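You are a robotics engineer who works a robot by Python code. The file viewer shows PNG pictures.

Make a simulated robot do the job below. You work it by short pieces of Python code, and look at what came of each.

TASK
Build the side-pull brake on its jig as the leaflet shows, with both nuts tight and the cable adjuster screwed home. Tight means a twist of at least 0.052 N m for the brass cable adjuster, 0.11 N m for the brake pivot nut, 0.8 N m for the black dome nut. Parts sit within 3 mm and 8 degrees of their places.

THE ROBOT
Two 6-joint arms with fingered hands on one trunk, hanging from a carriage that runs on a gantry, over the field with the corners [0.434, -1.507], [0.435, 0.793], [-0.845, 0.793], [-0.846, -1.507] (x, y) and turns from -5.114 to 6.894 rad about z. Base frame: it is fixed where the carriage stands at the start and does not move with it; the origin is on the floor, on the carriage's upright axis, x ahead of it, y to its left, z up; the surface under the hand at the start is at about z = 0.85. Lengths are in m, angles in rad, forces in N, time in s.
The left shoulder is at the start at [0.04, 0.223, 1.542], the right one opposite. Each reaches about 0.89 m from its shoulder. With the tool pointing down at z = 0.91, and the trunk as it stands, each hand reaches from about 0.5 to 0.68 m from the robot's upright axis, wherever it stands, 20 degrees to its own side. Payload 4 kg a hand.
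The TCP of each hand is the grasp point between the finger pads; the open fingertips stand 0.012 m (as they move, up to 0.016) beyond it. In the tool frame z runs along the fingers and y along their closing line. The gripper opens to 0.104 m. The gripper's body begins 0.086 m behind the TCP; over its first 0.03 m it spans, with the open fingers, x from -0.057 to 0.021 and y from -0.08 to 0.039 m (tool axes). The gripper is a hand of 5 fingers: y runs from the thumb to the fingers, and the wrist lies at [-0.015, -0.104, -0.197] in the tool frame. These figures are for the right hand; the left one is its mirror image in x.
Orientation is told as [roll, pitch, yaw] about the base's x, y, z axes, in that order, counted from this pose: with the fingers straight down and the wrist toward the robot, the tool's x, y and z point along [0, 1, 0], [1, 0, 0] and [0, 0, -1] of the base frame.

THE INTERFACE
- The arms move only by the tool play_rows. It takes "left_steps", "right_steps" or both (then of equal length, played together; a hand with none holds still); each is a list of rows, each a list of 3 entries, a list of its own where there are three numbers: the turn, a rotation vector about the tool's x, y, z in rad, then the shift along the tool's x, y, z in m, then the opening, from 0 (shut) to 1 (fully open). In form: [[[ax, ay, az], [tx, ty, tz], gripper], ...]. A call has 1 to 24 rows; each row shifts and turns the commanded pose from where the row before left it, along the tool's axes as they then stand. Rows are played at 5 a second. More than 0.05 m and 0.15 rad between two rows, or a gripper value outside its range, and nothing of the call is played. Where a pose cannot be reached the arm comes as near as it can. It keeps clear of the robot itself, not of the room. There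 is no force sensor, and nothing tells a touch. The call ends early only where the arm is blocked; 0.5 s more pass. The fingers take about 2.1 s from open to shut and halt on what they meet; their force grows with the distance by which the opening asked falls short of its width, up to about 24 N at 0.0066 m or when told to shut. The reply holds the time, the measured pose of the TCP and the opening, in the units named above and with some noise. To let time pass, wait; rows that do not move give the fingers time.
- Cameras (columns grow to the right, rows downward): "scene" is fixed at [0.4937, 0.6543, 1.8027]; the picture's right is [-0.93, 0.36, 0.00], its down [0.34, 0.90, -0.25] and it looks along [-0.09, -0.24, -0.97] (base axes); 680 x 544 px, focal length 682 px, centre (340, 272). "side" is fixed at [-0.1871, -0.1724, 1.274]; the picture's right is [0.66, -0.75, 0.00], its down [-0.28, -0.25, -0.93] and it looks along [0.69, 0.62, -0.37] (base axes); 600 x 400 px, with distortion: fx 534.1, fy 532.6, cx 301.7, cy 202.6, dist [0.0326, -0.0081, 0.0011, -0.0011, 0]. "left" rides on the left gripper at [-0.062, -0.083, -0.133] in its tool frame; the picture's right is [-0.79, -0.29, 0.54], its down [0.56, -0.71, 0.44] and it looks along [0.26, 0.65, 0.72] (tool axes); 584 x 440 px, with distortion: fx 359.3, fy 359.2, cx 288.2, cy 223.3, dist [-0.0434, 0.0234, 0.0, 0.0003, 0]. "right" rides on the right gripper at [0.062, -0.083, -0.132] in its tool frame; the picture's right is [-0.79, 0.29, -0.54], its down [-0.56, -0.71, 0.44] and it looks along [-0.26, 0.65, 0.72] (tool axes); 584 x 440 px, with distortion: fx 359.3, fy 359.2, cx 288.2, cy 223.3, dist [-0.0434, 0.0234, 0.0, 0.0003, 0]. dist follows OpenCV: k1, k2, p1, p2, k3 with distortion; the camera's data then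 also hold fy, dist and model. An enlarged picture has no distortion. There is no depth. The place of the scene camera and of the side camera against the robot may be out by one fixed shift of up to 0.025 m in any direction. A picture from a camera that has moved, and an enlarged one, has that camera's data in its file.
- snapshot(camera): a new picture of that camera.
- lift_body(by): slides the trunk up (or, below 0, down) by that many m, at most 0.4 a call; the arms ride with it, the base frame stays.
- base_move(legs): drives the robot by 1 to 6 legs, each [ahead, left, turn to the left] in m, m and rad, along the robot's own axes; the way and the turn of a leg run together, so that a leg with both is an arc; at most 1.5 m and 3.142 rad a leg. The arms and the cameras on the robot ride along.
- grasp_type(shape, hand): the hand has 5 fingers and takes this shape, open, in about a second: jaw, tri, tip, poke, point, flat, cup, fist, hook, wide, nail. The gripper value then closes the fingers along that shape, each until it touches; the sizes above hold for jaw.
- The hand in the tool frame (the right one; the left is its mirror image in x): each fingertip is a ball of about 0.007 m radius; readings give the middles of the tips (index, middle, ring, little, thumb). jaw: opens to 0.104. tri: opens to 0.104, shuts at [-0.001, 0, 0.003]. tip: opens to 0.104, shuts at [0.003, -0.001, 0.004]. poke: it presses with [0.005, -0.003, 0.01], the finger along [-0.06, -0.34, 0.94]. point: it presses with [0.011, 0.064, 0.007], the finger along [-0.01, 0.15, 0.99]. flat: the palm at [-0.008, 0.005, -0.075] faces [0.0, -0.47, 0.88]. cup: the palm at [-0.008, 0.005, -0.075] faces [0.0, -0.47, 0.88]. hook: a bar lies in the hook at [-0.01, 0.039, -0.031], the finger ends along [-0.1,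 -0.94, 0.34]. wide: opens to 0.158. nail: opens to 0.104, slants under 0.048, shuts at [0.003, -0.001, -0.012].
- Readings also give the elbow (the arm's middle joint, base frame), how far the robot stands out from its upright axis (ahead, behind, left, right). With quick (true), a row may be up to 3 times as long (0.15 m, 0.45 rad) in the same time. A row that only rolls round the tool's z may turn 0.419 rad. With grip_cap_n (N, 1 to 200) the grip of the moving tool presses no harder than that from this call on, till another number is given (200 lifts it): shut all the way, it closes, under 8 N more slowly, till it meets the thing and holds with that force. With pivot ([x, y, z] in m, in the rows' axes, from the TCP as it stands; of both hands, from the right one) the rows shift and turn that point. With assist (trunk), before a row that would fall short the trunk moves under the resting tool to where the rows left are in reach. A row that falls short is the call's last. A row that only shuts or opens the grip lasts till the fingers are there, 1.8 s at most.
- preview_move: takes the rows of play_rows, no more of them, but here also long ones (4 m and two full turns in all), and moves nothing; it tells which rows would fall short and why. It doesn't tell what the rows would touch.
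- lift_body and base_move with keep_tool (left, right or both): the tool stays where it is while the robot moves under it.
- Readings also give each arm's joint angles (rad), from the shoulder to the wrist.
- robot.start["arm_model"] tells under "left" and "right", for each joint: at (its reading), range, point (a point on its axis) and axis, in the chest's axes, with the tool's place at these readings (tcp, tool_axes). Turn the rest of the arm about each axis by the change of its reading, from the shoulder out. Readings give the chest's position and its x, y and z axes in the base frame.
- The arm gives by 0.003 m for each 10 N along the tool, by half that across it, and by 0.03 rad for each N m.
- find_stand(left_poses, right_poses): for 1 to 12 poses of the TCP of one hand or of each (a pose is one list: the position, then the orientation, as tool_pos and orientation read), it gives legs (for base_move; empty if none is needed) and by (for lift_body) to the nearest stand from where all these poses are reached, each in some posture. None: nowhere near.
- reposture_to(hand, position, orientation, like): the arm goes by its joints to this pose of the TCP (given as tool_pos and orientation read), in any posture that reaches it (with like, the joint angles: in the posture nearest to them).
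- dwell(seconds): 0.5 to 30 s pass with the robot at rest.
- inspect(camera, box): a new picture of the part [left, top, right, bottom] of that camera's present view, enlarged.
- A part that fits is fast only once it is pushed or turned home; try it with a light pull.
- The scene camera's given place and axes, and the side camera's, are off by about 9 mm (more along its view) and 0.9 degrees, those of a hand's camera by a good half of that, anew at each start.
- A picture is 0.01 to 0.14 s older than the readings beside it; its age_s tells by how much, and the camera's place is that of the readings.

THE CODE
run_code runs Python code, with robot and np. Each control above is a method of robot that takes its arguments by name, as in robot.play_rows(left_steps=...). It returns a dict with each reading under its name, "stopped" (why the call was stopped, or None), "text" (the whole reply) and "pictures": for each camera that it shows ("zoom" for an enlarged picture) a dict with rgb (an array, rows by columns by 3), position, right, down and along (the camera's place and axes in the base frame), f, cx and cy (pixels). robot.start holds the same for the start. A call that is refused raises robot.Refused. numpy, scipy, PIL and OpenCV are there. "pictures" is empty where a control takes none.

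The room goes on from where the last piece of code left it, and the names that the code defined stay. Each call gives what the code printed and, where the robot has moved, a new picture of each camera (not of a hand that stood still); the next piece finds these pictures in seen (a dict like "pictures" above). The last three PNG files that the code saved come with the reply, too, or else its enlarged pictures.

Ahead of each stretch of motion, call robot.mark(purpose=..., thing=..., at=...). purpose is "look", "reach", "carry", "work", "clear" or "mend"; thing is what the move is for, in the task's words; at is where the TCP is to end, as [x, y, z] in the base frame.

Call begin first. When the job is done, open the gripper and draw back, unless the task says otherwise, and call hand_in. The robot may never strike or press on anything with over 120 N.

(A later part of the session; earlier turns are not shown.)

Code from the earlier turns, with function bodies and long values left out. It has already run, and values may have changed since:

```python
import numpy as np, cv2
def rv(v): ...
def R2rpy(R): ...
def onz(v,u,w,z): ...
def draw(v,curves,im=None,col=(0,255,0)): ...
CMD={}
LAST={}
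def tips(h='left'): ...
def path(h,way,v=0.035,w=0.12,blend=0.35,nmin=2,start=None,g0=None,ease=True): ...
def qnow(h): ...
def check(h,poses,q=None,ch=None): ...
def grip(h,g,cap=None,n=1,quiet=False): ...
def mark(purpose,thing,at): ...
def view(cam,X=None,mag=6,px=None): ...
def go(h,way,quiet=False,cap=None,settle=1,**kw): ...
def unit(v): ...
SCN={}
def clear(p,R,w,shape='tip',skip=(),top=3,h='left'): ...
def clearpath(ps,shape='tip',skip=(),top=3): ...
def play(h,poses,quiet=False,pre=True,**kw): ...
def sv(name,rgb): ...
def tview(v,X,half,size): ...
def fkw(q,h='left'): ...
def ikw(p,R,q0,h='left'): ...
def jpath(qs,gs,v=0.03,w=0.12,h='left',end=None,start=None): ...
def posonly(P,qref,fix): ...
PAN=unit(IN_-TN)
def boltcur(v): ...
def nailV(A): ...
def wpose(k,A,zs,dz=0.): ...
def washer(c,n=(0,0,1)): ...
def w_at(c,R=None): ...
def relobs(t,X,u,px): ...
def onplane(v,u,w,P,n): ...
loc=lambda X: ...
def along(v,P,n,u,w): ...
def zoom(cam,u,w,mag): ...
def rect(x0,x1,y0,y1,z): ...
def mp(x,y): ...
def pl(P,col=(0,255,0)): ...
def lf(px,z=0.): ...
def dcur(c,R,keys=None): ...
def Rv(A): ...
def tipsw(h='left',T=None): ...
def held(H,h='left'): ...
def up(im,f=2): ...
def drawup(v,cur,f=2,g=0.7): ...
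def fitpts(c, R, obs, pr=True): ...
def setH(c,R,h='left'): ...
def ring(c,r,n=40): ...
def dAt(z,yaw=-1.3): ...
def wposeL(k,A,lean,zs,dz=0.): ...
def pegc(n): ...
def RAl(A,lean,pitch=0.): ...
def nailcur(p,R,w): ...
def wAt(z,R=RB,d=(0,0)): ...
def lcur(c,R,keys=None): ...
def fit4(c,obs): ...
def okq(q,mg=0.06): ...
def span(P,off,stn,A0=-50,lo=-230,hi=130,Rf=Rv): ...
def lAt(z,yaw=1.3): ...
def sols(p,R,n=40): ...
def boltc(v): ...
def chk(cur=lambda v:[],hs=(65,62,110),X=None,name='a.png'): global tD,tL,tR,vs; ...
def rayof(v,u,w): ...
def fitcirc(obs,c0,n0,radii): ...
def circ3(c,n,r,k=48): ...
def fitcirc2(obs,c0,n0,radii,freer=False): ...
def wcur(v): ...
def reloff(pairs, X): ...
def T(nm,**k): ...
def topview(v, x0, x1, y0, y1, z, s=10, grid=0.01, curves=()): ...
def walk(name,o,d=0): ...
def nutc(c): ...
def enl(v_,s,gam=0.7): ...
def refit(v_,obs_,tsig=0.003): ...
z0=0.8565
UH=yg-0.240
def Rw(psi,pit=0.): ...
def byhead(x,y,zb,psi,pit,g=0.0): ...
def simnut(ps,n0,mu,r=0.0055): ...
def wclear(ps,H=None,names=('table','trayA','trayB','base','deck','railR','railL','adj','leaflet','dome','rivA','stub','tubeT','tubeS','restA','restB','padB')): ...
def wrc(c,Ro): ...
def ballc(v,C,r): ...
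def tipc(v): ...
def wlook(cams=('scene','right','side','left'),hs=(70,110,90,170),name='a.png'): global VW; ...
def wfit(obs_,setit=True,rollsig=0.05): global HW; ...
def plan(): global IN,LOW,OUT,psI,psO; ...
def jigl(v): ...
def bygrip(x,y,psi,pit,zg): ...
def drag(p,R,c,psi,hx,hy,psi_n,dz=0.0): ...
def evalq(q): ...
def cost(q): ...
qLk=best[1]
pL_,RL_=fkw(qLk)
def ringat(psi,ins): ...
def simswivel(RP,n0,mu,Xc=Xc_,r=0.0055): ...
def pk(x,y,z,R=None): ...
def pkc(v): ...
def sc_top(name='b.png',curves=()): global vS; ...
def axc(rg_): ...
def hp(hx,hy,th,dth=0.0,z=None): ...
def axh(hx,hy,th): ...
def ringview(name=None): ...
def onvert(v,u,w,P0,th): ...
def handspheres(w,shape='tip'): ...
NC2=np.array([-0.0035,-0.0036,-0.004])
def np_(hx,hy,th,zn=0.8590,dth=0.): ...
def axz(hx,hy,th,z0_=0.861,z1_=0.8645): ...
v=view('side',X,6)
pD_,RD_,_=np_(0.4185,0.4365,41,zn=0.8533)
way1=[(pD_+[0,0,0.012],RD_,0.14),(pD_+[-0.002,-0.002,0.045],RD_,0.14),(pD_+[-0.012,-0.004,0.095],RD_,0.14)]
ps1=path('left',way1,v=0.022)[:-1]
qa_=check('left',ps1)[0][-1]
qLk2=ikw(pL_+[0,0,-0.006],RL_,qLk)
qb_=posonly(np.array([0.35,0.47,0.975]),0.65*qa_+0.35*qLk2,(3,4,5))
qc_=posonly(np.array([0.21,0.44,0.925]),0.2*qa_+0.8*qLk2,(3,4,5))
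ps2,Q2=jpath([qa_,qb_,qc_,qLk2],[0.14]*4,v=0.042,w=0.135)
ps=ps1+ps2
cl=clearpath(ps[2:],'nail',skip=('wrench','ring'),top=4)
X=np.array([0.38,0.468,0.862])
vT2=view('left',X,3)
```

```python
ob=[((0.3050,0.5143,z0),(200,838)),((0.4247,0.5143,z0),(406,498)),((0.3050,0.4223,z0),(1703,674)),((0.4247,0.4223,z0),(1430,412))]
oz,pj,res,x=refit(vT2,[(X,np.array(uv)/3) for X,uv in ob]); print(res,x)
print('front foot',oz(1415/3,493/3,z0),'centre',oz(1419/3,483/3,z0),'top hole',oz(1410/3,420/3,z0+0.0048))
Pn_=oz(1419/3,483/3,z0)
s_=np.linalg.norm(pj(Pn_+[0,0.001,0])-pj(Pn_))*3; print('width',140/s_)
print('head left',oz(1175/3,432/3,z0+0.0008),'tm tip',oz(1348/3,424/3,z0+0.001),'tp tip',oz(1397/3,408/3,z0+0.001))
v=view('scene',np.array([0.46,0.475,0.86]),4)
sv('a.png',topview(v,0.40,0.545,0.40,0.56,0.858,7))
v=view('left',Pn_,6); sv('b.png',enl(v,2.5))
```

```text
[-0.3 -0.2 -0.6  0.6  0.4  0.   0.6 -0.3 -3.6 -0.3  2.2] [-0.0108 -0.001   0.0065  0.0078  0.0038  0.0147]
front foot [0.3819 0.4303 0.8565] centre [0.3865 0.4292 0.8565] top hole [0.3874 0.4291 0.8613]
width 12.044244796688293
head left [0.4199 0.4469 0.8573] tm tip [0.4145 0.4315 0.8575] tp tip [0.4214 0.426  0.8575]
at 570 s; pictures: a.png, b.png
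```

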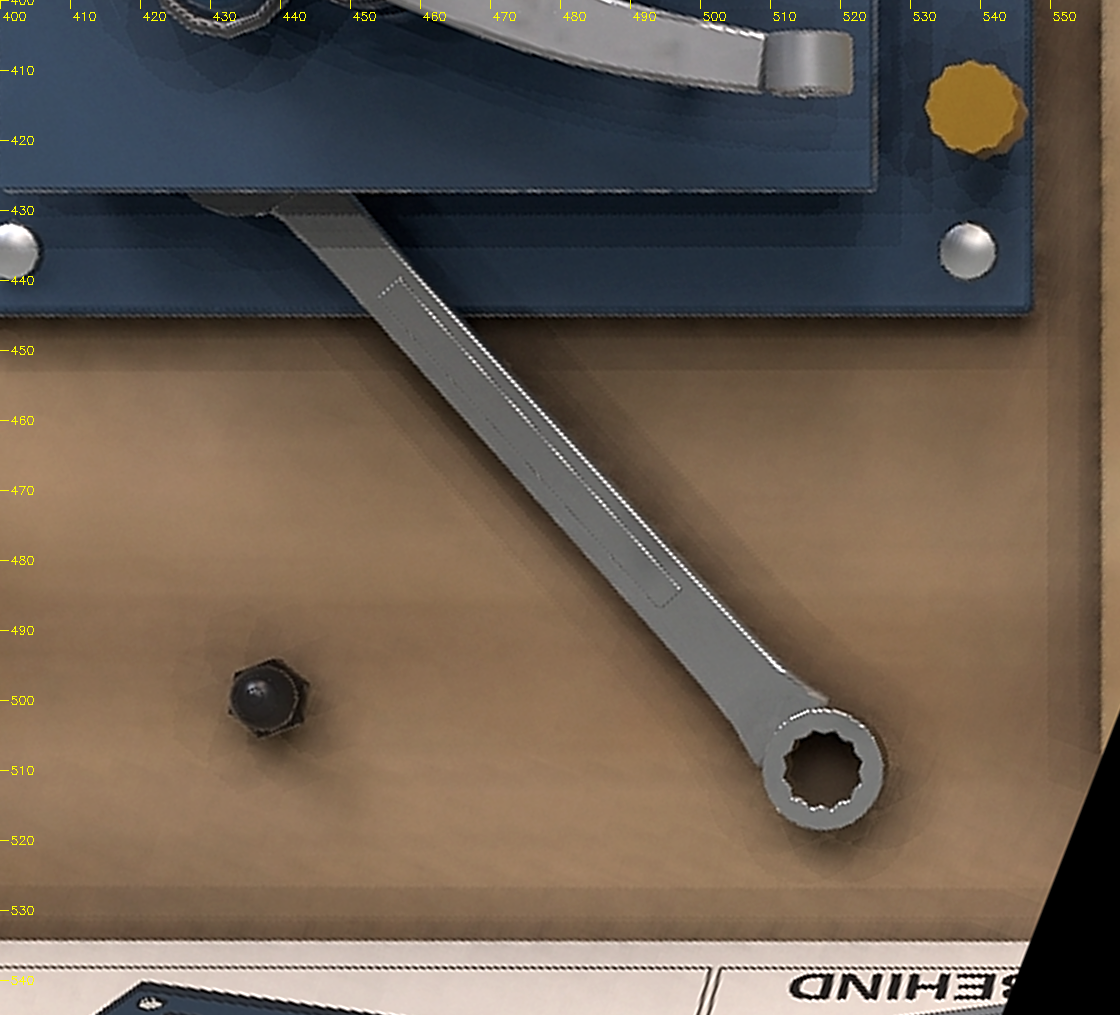

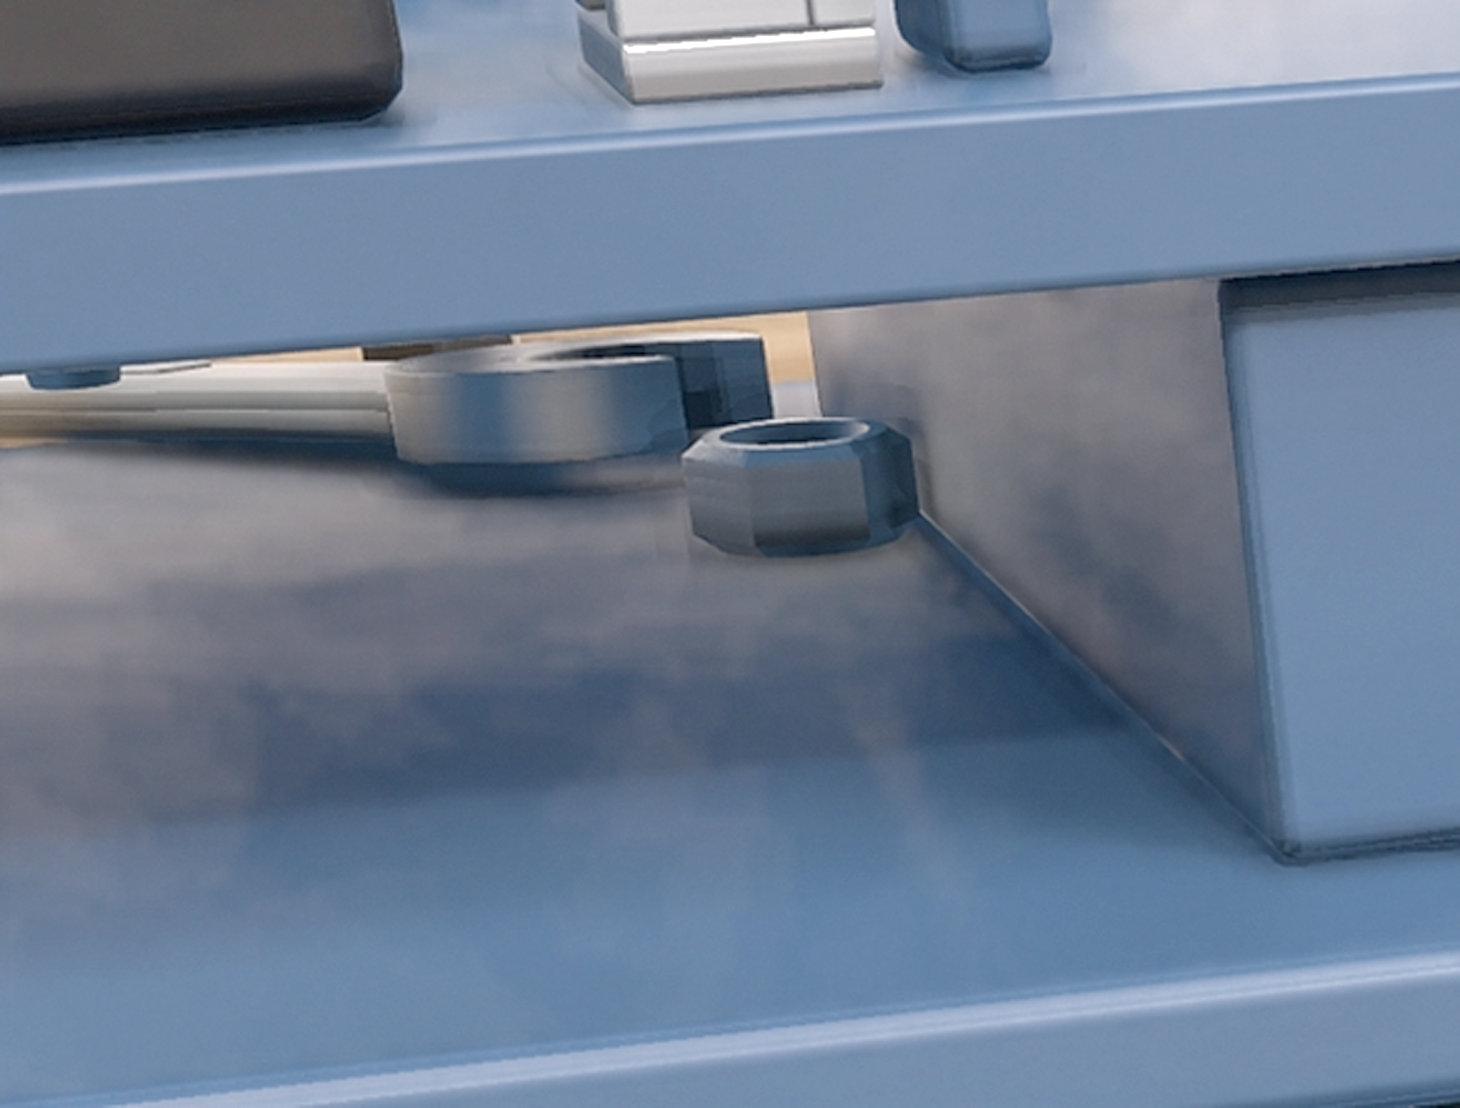

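```python
SCN['dome']=('cyl',0.4995,0.4385,0.006,0.864)
IN3=[(0.414,0.4455,34),(0.398,0.452,22),(0.378,0.4525,14),(0.365,0.449,12),(0.363,0.4385,14)]
OUT3=[(0.372,0.4365,18),(0.388,0.4355,28),(0.404,0.4355,38),(0.418,0.4355,44)]
for LG in (0.090,0.093,0.096):
    ps=path('left',[np_(*a,zn=0.8585) for a in IN3+OUT3],start=np_(0.419,0.4364,41.8)[:2],g0=0.0,v=0.006,w=0.05)
    print(LG,len(ps),clearpath(ps,'nail',skip=('wrench','ring','table'),top=6))
    p_,R_,_=np_(0.419,0.4364,41.8,zn=0.8528); print('   ',clear(p_,R_,0.013,'nail',skip=('wrench','ring','table'),top=3))
```

```text
0.09 27 [(0.9, 'thumb', 'deck', 14), (3.2, 'thumb', 'base', 14), (5.3, 'index', 'base', 14), (9.0, 'thumb', 'lev', 14), (9.1, 'thumb', 'eye', 22), (9.2, 'thumb', 'post4', 14)]
    [(10.6, 'thumb', 'base'), (12.4, 'ring', 'leaflet'), (13.3, 'little', 'leaflet')]
0.093 27 [(3.8, 'thumb', 'deck', 14), (4.7, 'thumb', 'base', 14), (7.1, 'index', 'base', 14), (9.5, 'index', 'dome', 8), (9.9, 'little', 'leaflet', 3), (11.1, 'thumb', 'eye', 21)]
    [(10.5, 'ring', 'leaflet'), (11.3, 'little', 'leaflet'), (12.5, 'thumb', 'base')]
0.096 27 [(6.7, 'thumb', 'base', 14), (6.8, 'thumb', 'deck', 14), (7.8, 'little', 'leaflet', 3), (8.9, 'index', 'dome', 9), (9.2, 'ring', 'leaflet', 3), (9.3, 'index', 'base', 14)]
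    [(8.5, 'ring', 'leaflet'), (9.4, 'little', 'leaflet'), (13.4, 'middle', 'leaflet')]
at 570 s; pictures: none, as the robot has not moved
```

```python
LG=0.095
pN_,RN_,_=np_(0.4197,0.4357,41.8,zn=0.8528)
q0=qnow('left'); qE_=ikw(pN_+[-0.002,0,0.04],RN_,qa_)
qc_=posonly(np.array([0.21,0.44,0.925]),0.8*q0+0.2*qE_,(3,4,5)); qb_=posonly(np.array([0.34,0.47,0.975]),0.4*q0+0.6*qE_,(3,4,5)); qd_=posonly(np.array([0.465,0.495,0.945]),0.05*q0+0.95*qE_,(3,4,5))
ps2,Q2=jpath([q0,qc_,qb_,qd_,qE_],[0.14]*5,v=0.042,w=0.135)
ps=ps2+[(pN_+[0,0,z_],RN_,0.14) for z_ in (0.025,0.015,0.011,0.010,0.010)]
cl=clearpath(ps,'nail',skip=('wrench','ring'),top=4); print(len(ps),cl)
assert cl[0][0]>8
mark('reach','wrench',ps[-1][0])
r=play('left',ps)
p,R=CMD['left']; Ro2=Rw(41.8-180,-2.4); cW2=np.array([0.419,0.4364,0.8596])-Ro2@[UH,0,0]
def nailcur2(p,R,w): c=p+R@NC2; a=R@unit(PAN*[1,1,0]); return [np.array([c-a*(w/2+0.003),c+a*(w/2+0.003)]),np.array([c,c-[0,0,0.01]])]
chk(lambda v:nailcur2(p,R,0.014)+wrc(cW2,Ro2),X=p+R@NC2-[0,0,0.005],hs=(100,90,170))
```

```text
24 [(11.8, 'thumb', 'table', 22), (13.0, 'index', 'table', 22), (13.6, 'ring', 'leaflet', 22), (14.4, 'little', 'leaflet', 22)]
left257 t 575.5 cmd [0.4955 0.4996 0.8588] rpy [ -0.1   0.1 -37.3] w 0.0151 | read-cmd [-1.8  3.  -2.1] fk-cmd [-1.4  1.3 -0.9] rot [-0.  1.  3.]
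at 575 s; pictures: scene, left, side, a.png
```

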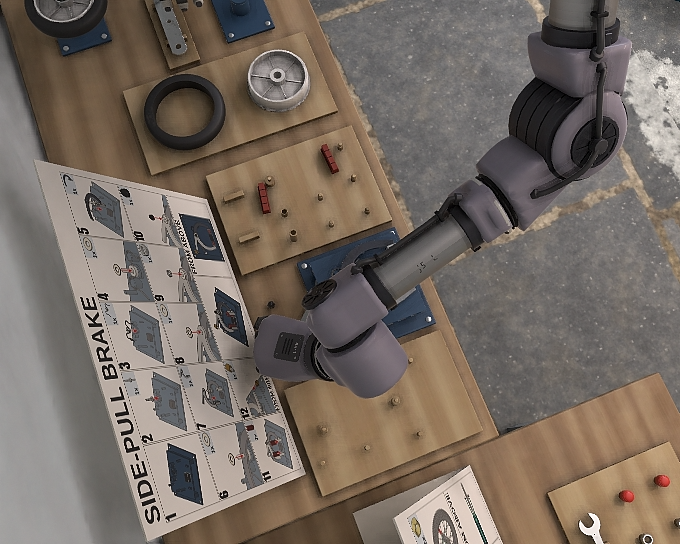

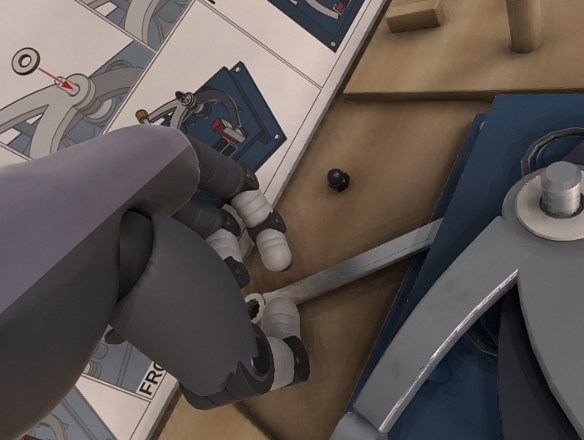

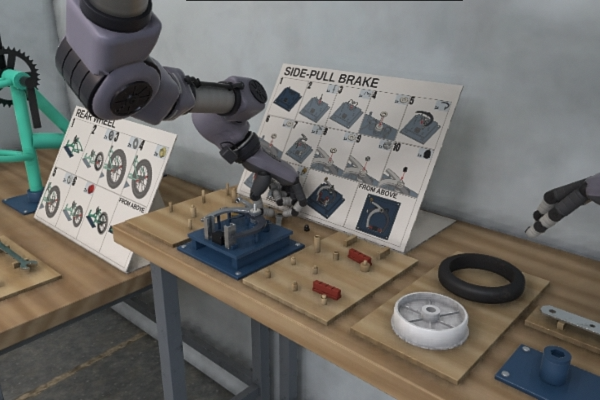

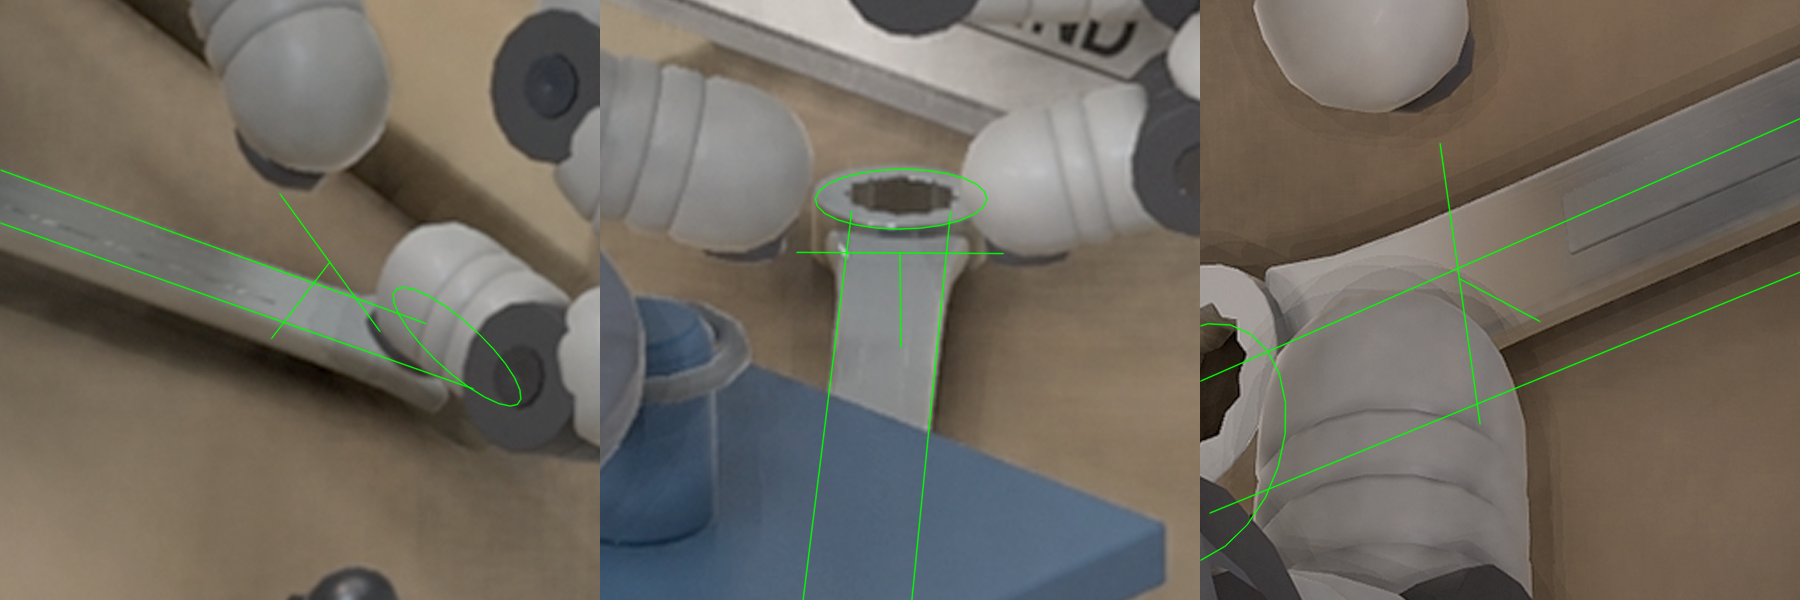

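```python
mark('reach','wrench',pN_)
r=go('left',[(pN_+[0,0,0.005],RN_,0.13),(pN_,RN_,0.12)],v=0.004,settle=0)
r=grip('left',0.0,cap=6,n=2)
print(np.round(tips()*1000,1)[[0,4]])
way=[(pN_+[0,0.0005,0.0058],RN_,0.0)]+[np_(a[0]+0.0005,a[1]-0.0005,a[2],zn=0.8586) for a in IN3[:4]]
mark('work','pivot nut',way[-1][0])
r=go('left',way,v=0.006,w=0.055,cap=6,settle=2)
print(np.round(tips()*1000,1)[[0,4]])
X=np.array([0.46,0.47,0.86]); v=view('right',X,6); t=tview(v,X,140,900); v2=view('side',X,6); t2=tview(v2,X,130,900)
sv('a.png',np.hstack([draw(t,axz(0.365,0.449,12,0.8608,0.8635)),draw(t2,axz(0.365,0.449,12,0.8608,0.8635))]))
sc_top(curves=axh(0.365,0.449,12))
```

```text
left258 t 576.6 cmd [0.4955 0.4996 0.8488] rpy [ -0.1   0.1 -37.3] w 0.0147 | read-cmd [-3.   3.8 -2.1] fk-cmd [-1.   0.9 -0.1] rot [0. 2. 3.] 
left259 t 578.1 cmd [0.4955 0.4996 0.8488] rpy [ -0.1   0.1 -37.3] w 0.0055 | read-cmd [-2.4  3.4 -1. ] fk-cmd [-1.2  2.1  0.5] rot [0. 2. 3.] 
[[ -7.1   7.9 -12.3]
 [ -1.1 -11.1 -12.9]]
left260 t 581.9 cmd [0.463  0.4663 0.8546] rpy [ -0.2  -0.2 -66.9] w 0.0048 | read-cmd [-1.7  3.6 -1. ] fk-cmd [-0.9  1.3 -0.2] rot [-5.  1.  6.] 
[[ -7.1   7.9 -12.3]
 [  0.1 -11.7 -12.6]]
at 582 s; pictures: scene, left, side, a.png, b.png
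```

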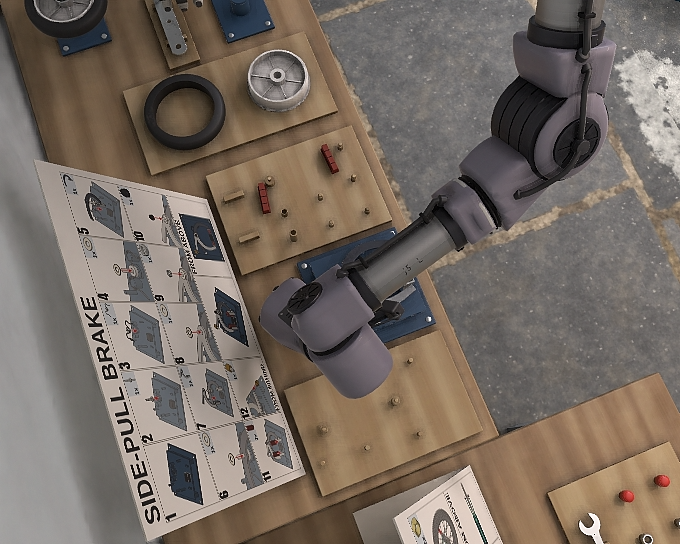

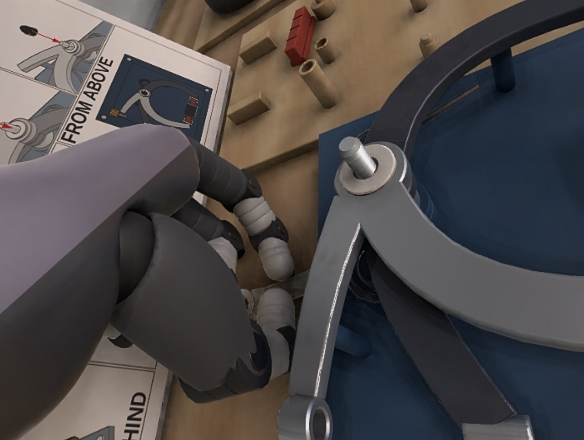

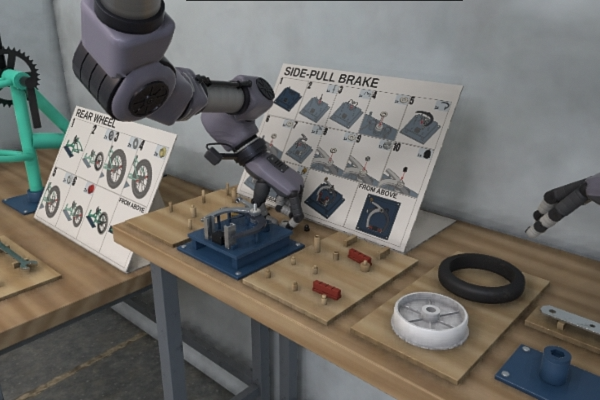

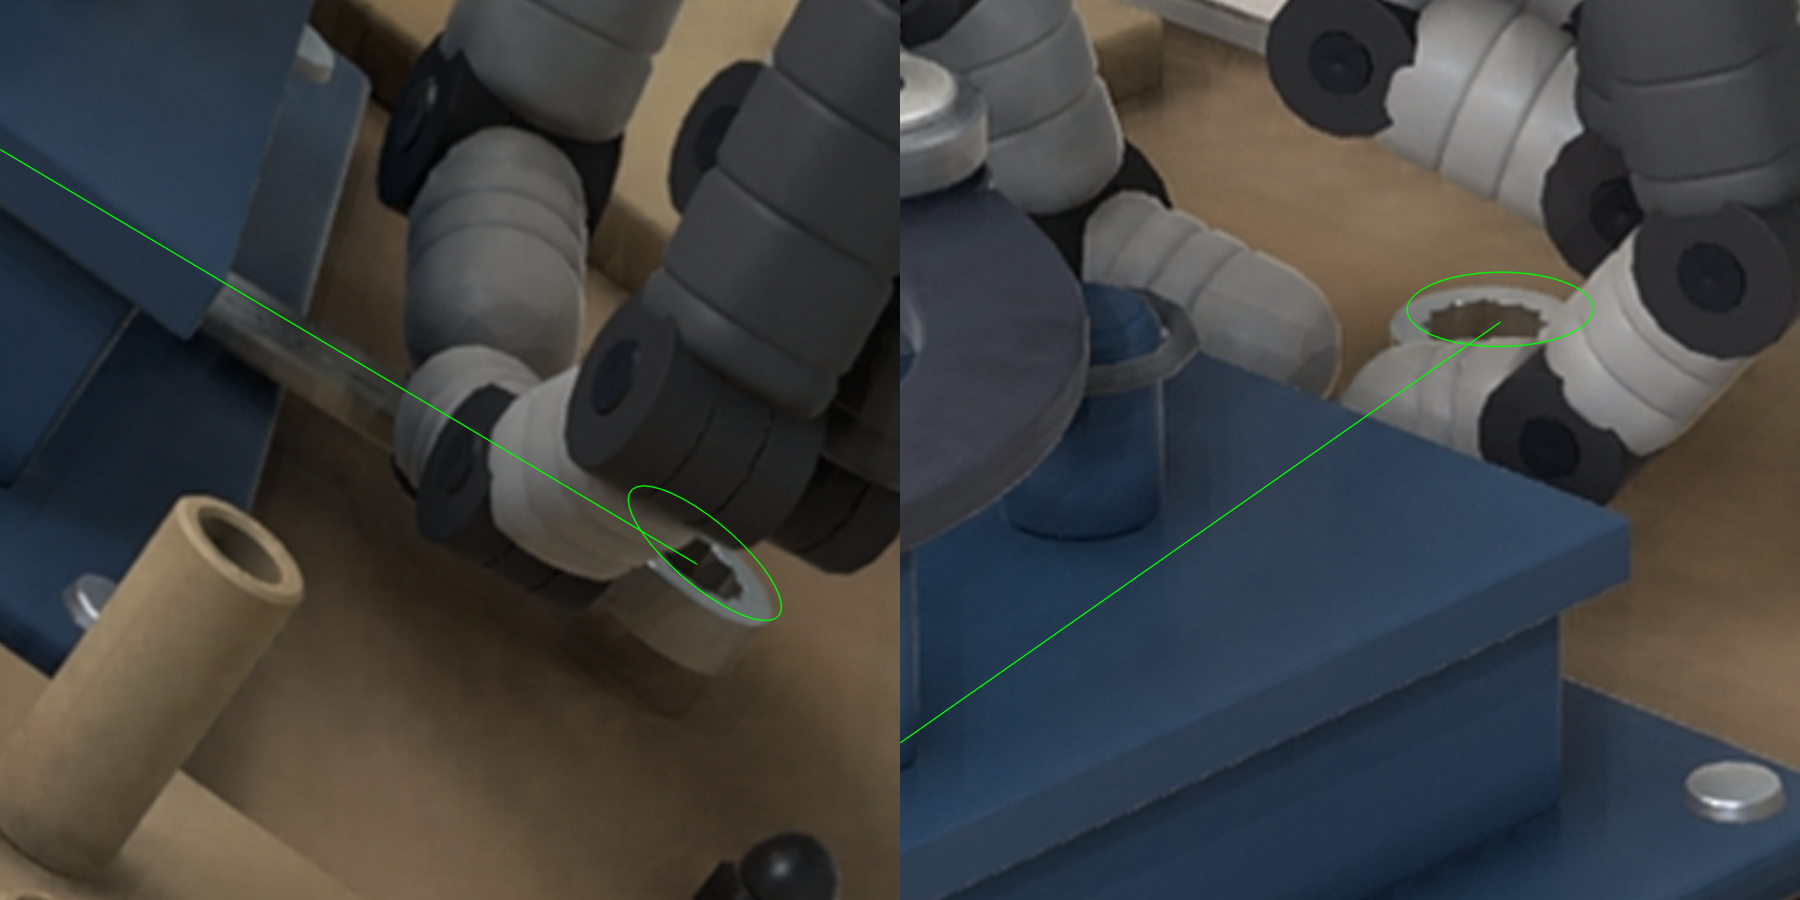

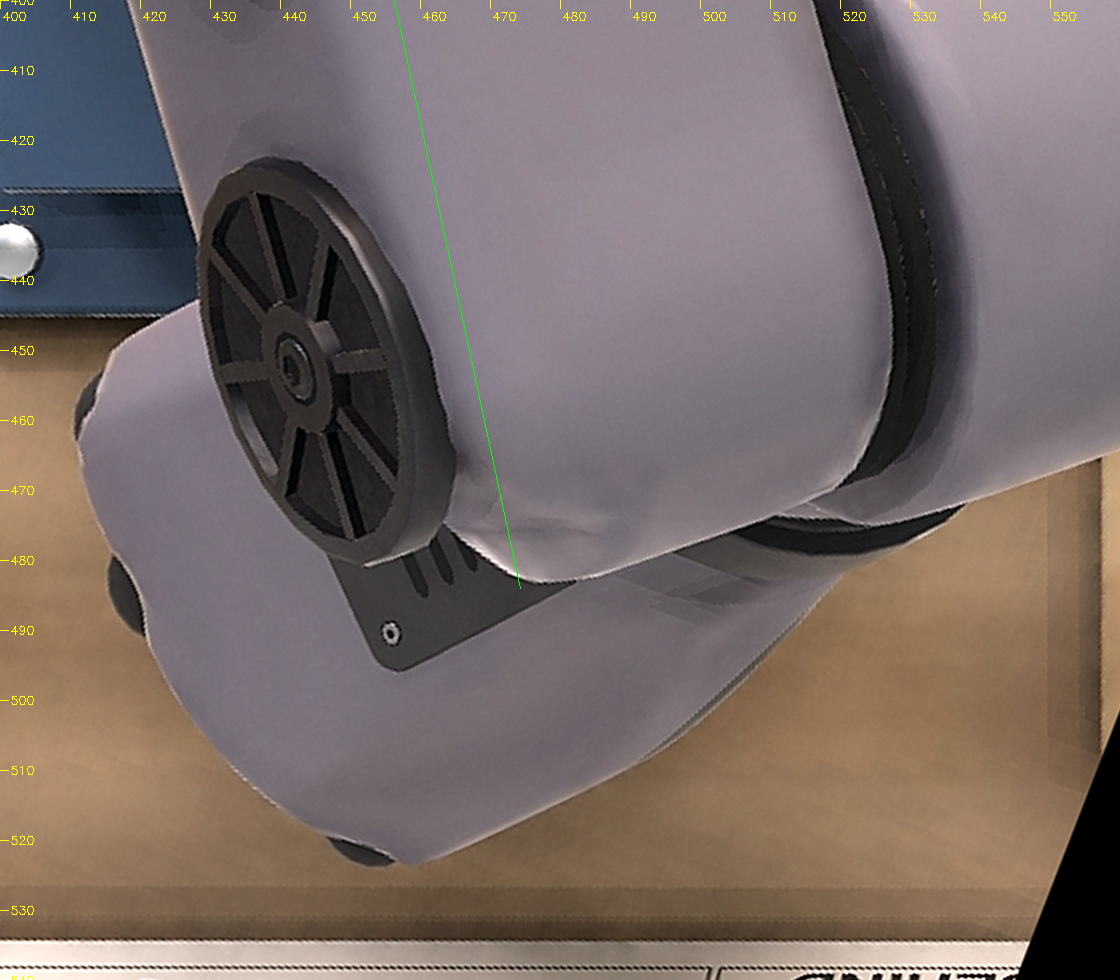

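```python
way=[np_(a[0]+0.0005,a[1]-0.0023,a[2],zn=0.8590) for a in IN3[4:]+OUT3]
mark('work','pivot nut',way[-1][0])
r=go('left',way,v=0.0055,w=0.05,cap=6,settle=2)
print(np.round(tips()*1000,1)[[0,4]])
X=np.array([0.44,0.44,0.86]); v=view('right',X,6); t=tview(v,X,110,900); v2=view('side',X,6); t2=tview(v2,X,130,900)
sv('a.png',np.hstack([draw(t,axz(0.418,0.4355,44,0.8608,0.8635)),draw(t2,axz(0.418,0.4355,44,0.8608,0.8635))]))
sc_top(curves=axh(0.418,0.4355,44))
```

```text
left261 t 585.4 cmd [0.4918 0.5    0.855 ] rpy [  0.   -0.1 -35.2] w 0.0039 | read-cmd [-2.4  3.1 -0.5] fk-cmd [-0.6  1.7 -0.3] rot [-1. -1.  0.] 
[[ -7.2   6.9 -12. ]
 [ -0.7 -11.1 -12.2]]
at 585 s; pictures: scene, left, side, a.png, b.png
```

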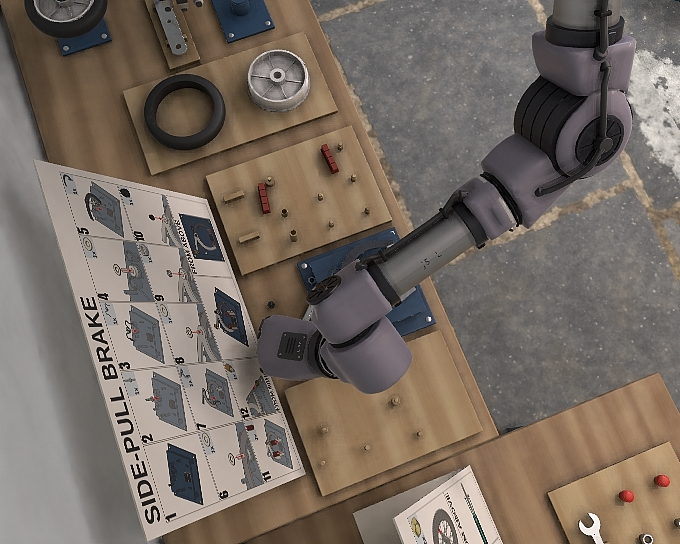

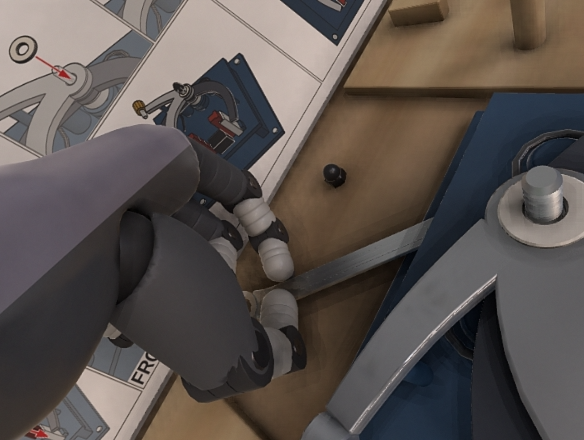

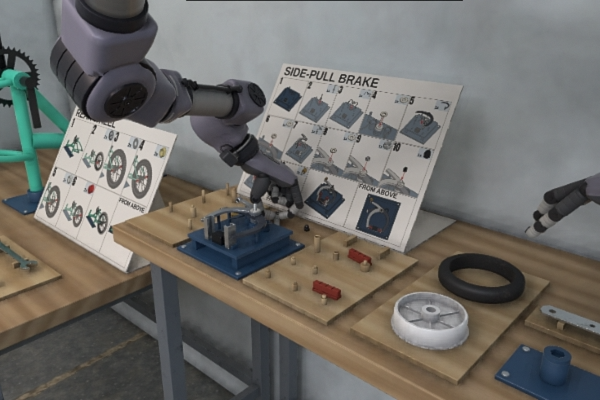

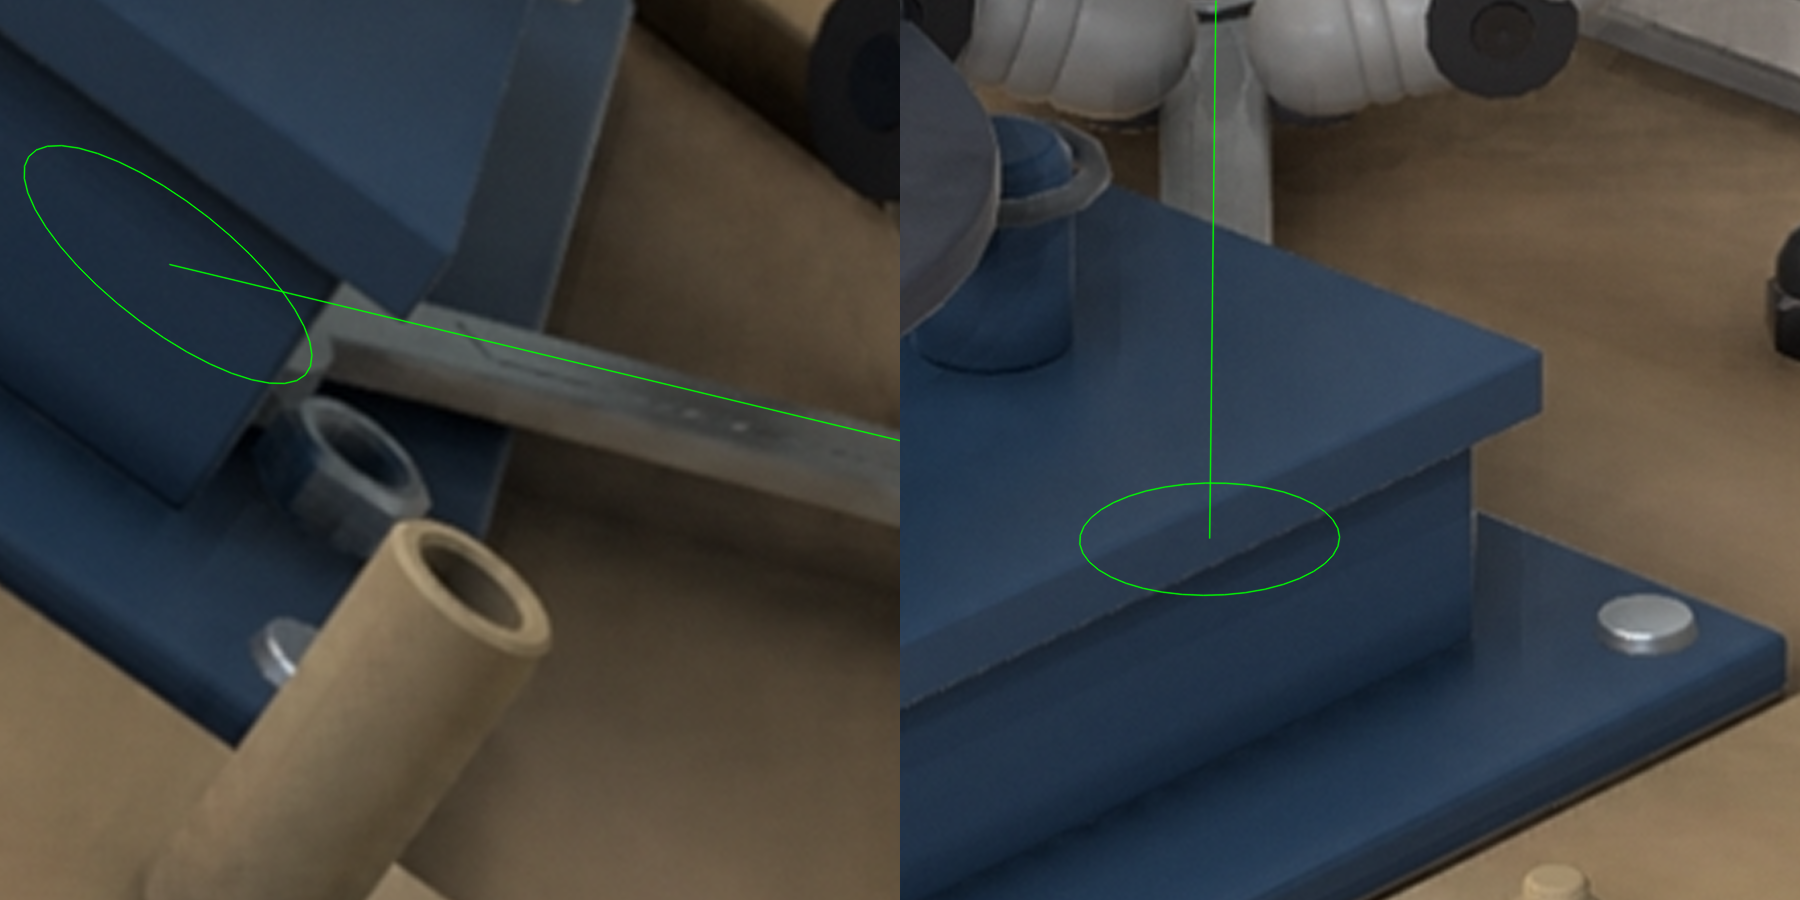

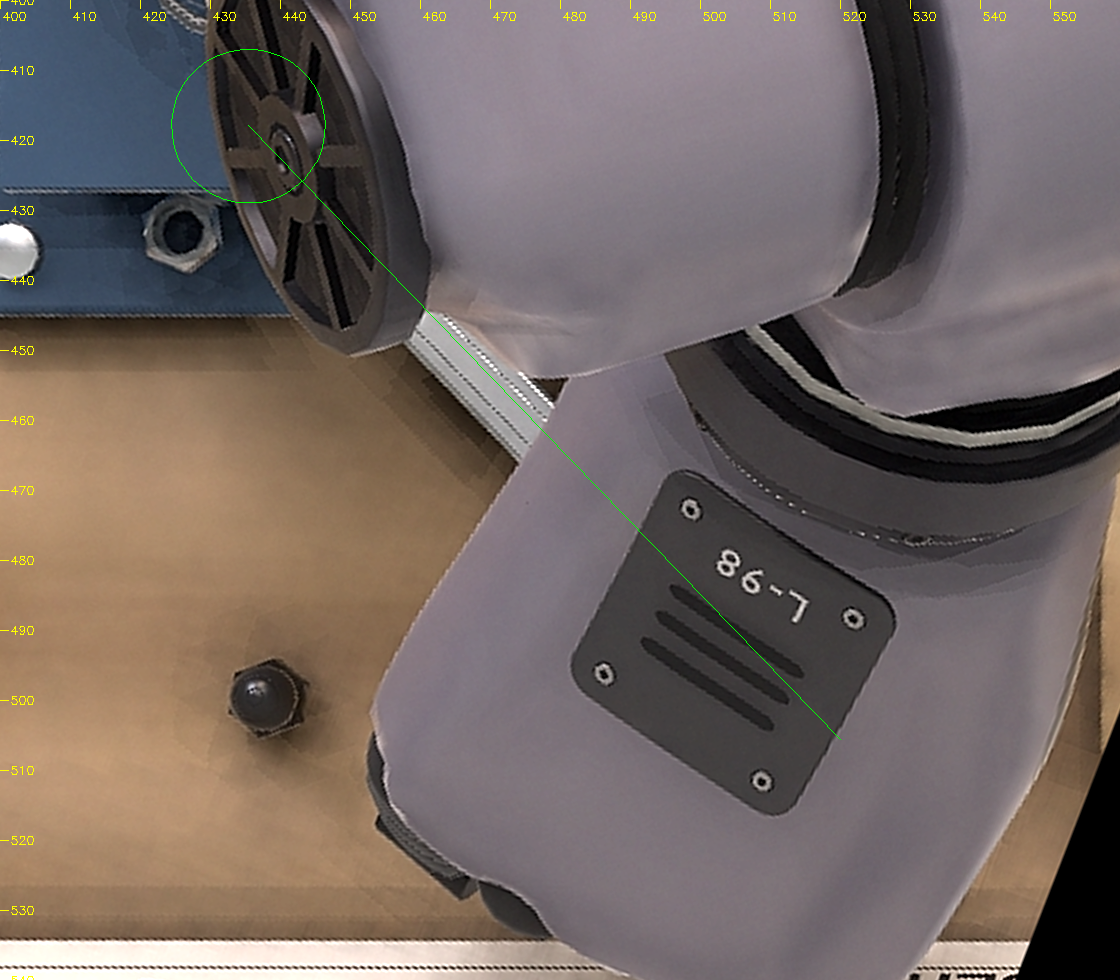

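```python
SCN['rivA']=('cyl',0.436,0.402,0.0042,0.8588)
SCN['railR']=('box',[0.305,0.4123,0.85],[0.4247,0.4223,0.879])
def nailL(A,lean): a=np.array([np.cos(np.radians(A)),np.sin(np.radians(A)),0]); return rv(-a*np.radians(lean))@nailV(A)
print(nailL(-90,20)[:,2])
for X_ in ([0.433,0.4263],[0.4365,0.4235],[0.439,0.421],[0.439,0.44]):
    best=[]
    for A in (-115,-110,-105,-100,-95,-90,-85):
        for ln in (0,10,15,20,25,30):
            R=nailL(A,ln); p=np.array([X_[0],X_[1],0.858])-R@NC2
            c_=clear(p,R,0.009,'nail',skip=('wrench','ring','base','table','rivA'),top=2); q=ikw(p,R,np.array([0.2,0.68,1.07,1.34,-1.39,-1.65])); pp,RR=fkw(q)
            if np.linalg.norm(pp-p)<1e-3 and okq(q): best.append((c_[0][0],A,ln,c_,q.round(2)))
    print(X_)
    for ln in (0,10,15,20,25,30):
        b=[x_ for x_ in best if x_[2]==ln]
        if b: print('   ',max(b,key=lambda a:a[0]))
```

```text
[-0.342  -0.     -0.9397]
[0.433, 0.4263]
    (-3.4, -105, 0, [(-3.4, 'index', 'railR'), (-1.4, 'thumb', 'deck')], array([ 0.14,  0.53,  1.27,  1.15, -1.62, -1.84]))
    (-1.1, -100, 10, [(-1.1, 'thumb', 'deck'), (-0.8, 'index', 'railR')], array([ 0.24,  0.48,  1.15,  1.04, -1.7 , -1.71]))
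    (-0.1, -100, 15, [(-0.1, 'index', 'railR'), (0.2, 'thumb', 'deck')], array([ 0.31,  0.44,  1.05,  0.96, -1.76, -1.71]))
    (0.6, -100, 20, [(0.6, 'index', 'railR'), (1.6, 'thumb', 'deck')], array([ 0.39,  0.41,  0.92,  0.88, -1.8 , -1.71]))
    (1.4, -100, 25, [(1.4, 'index', 'railR'), (3.0, 'thumb', 'deck')], array([ 0.49,  0.38,  0.74,  0.79, -1.82, -1.73]))
    (2.1, -100, 30, [(2.1, 'index', 'railR'), (4.4, 'thumb', 'deck')], array([ 0.71,  0.34,  0.32,  0.64, -1.72, -1.84]))
[0.4365, 0.4235]
    (0.2, -105, 0, [(0.2, 'index', 'railR'), (2.1, 'thumb', 'deck')], array([ 0.15,  0.52,  1.26,  1.14, -1.62, -1.84]))
    (2.2, -100, 10, [(2.2, 'thumb', 'deck'), (2.7, 'index', 'railR')], array([ 0.25,  0.47,  1.14,  1.03, -1.71, -1.71]))
    (3.4, -100, 15, [(3.4, 'index', 'railR'), (3.6, 'thumb', 'deck')], array([ 0.32,  0.44,  1.04,  0.95, -1.76, -1.71]))
    (4.2, -100, 20, [(4.2, 'index', 'railR'), (5.0, 'thumb', 'deck')], array([ 0.4 ,  0.4 ,  0.91,  0.87, -1.8 , -1.71]))
    (4.9, -100, 25, [(4.9, 'index', 'railR'), (6.1, 'index', 'tubeT')], array([ 0.5 ,  0.37,  0.73,  0.78, -1.81, -1.73]))
    (5.3, -95, 30, [(5.3, 'thumb', 'deck'), (6.7, 'index', 'railR')], array([ 0.68,  0.36,  0.39,  0.71, -1.73, -1.75]))
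[0.439, 0.421]
    (3.0, -105, 0, [(3.0, 'index', 'railR'), (4.3, 'index', 'deck')], array([ 0.15,  0.51,  1.26,  1.13, -1.62, -1.84]))
    (3.6, -100, 10, [(3.6, 'index', 'tubeT'), (4.6, 'thumb', 'deck')], array([ 0.25,  0.46,  1.14,  1.02, -1.71, -1.71]))
    (3.7, -100, 15, [(3.7, 'index', 'tubeT'), (6.0, 'index', 'trayA')], array([ 0.33,  0.43,  1.03,  0.95, -1.76, -1.7 ]))
    (4.9, -95, 20, [(4.9, 'thumb', 'deck'), (5.7, 'index', 'trayA')], array([ 0.38,  0.42,  0.93,  0.92, -1.77, -1.63]))
    (5.3, -95, 25, [(5.3, 'index', 'trayA'), (6.3, 'thumb', 'deck')], array([ 0.48,  0.39,  0.76,  0.84, -1.79, -1.65]))
    (5.3, -90, 30, [(5.3, 'index', 'trayA'), (5.3, 'thumb', 'deck')], array([ 0.62,  0.38,  0.49,  0.79, -1.74, -1.65]))
[0.439, 0.44]
    (-1.3, -95, 0, [(-1.3, 'thumb', 'deck'), (-0.5, 'index', 'deck')], array([ 0.12,  0.57,  1.26,  1.22, -1.51, -1.73]))
    (2.1, -95, 10, [(2.1, 'thumb', 'deck'), (2.7, 'index', 'deck')], array([ 0.26,  0.51,  1.1 ,  1.08, -1.66, -1.68]))
    (3.5, -95, 15, [(3.5, 'thumb', 'deck'), (4.3, 'index', 'deck')], array([ 0.34,  0.47,  0.98,  1.  , -1.72, -1.68]))
    (4.9, -95, 20, [(4.9, 'thumb', 'deck'), (5.9, 'index', 'deck')], array([ 0.43,  0.44,  0.83,  0.92, -1.76, -1.69]))
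    (6.3, -95, 25, [(6.3, 'thumb', 'deck'), (7.5, 'index', 'deck')], array([ 0.56,  0.4 ,  0.6 ,  0.81, -1.76, -1.74]))
at 585 s; pictures: none, as the robot has not moved
```

```python
import inspect as _i
sc_top()
chk(X=np.array([0.43,0.43,0.859]),hs=(130,130,200))
print([ (n) for n in SCN])
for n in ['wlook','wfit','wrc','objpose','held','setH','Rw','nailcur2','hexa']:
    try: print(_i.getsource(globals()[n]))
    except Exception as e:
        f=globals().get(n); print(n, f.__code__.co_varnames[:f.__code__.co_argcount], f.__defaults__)
```

```text
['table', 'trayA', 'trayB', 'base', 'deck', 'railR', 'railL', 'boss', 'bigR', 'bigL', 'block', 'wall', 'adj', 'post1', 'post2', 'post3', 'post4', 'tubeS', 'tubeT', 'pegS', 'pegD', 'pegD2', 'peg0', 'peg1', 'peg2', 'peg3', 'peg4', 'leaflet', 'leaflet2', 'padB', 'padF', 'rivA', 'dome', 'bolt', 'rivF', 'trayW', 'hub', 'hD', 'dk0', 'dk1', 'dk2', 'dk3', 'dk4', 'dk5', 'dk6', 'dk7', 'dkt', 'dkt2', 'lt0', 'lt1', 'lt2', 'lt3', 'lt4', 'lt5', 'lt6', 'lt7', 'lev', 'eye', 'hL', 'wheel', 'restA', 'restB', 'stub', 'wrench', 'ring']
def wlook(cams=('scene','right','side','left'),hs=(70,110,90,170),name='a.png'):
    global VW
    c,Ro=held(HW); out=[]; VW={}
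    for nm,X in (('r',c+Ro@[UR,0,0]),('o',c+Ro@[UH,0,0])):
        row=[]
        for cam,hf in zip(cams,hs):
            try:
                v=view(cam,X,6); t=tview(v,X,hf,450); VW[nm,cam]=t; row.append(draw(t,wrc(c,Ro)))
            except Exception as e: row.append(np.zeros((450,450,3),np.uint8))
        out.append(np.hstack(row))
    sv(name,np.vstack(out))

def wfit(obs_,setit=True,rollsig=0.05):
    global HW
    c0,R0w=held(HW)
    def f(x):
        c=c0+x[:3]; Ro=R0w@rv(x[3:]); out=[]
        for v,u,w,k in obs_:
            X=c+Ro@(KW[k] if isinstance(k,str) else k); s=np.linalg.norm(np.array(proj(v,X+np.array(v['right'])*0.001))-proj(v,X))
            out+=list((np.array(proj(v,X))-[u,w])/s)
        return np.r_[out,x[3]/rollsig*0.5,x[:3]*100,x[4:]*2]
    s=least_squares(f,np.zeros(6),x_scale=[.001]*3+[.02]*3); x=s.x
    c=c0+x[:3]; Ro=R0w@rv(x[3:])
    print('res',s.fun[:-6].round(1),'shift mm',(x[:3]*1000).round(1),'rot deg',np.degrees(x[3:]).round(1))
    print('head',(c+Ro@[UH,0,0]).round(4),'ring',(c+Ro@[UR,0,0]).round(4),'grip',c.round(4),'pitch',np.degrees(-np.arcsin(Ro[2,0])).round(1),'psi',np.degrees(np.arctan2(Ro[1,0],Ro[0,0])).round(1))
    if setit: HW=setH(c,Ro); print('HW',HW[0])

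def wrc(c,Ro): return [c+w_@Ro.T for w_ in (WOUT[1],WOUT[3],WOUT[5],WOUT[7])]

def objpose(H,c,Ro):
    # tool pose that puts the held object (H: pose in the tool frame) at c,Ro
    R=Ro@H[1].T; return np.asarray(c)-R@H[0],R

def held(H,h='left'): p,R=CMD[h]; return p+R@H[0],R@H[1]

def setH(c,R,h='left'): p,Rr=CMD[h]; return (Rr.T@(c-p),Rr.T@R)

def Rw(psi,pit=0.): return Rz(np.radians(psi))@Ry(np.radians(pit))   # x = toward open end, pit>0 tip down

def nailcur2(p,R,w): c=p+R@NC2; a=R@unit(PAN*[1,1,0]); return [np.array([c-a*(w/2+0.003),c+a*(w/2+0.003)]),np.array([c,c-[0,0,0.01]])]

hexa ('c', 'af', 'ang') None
at 585 s; pictures: b.png, a.png
```

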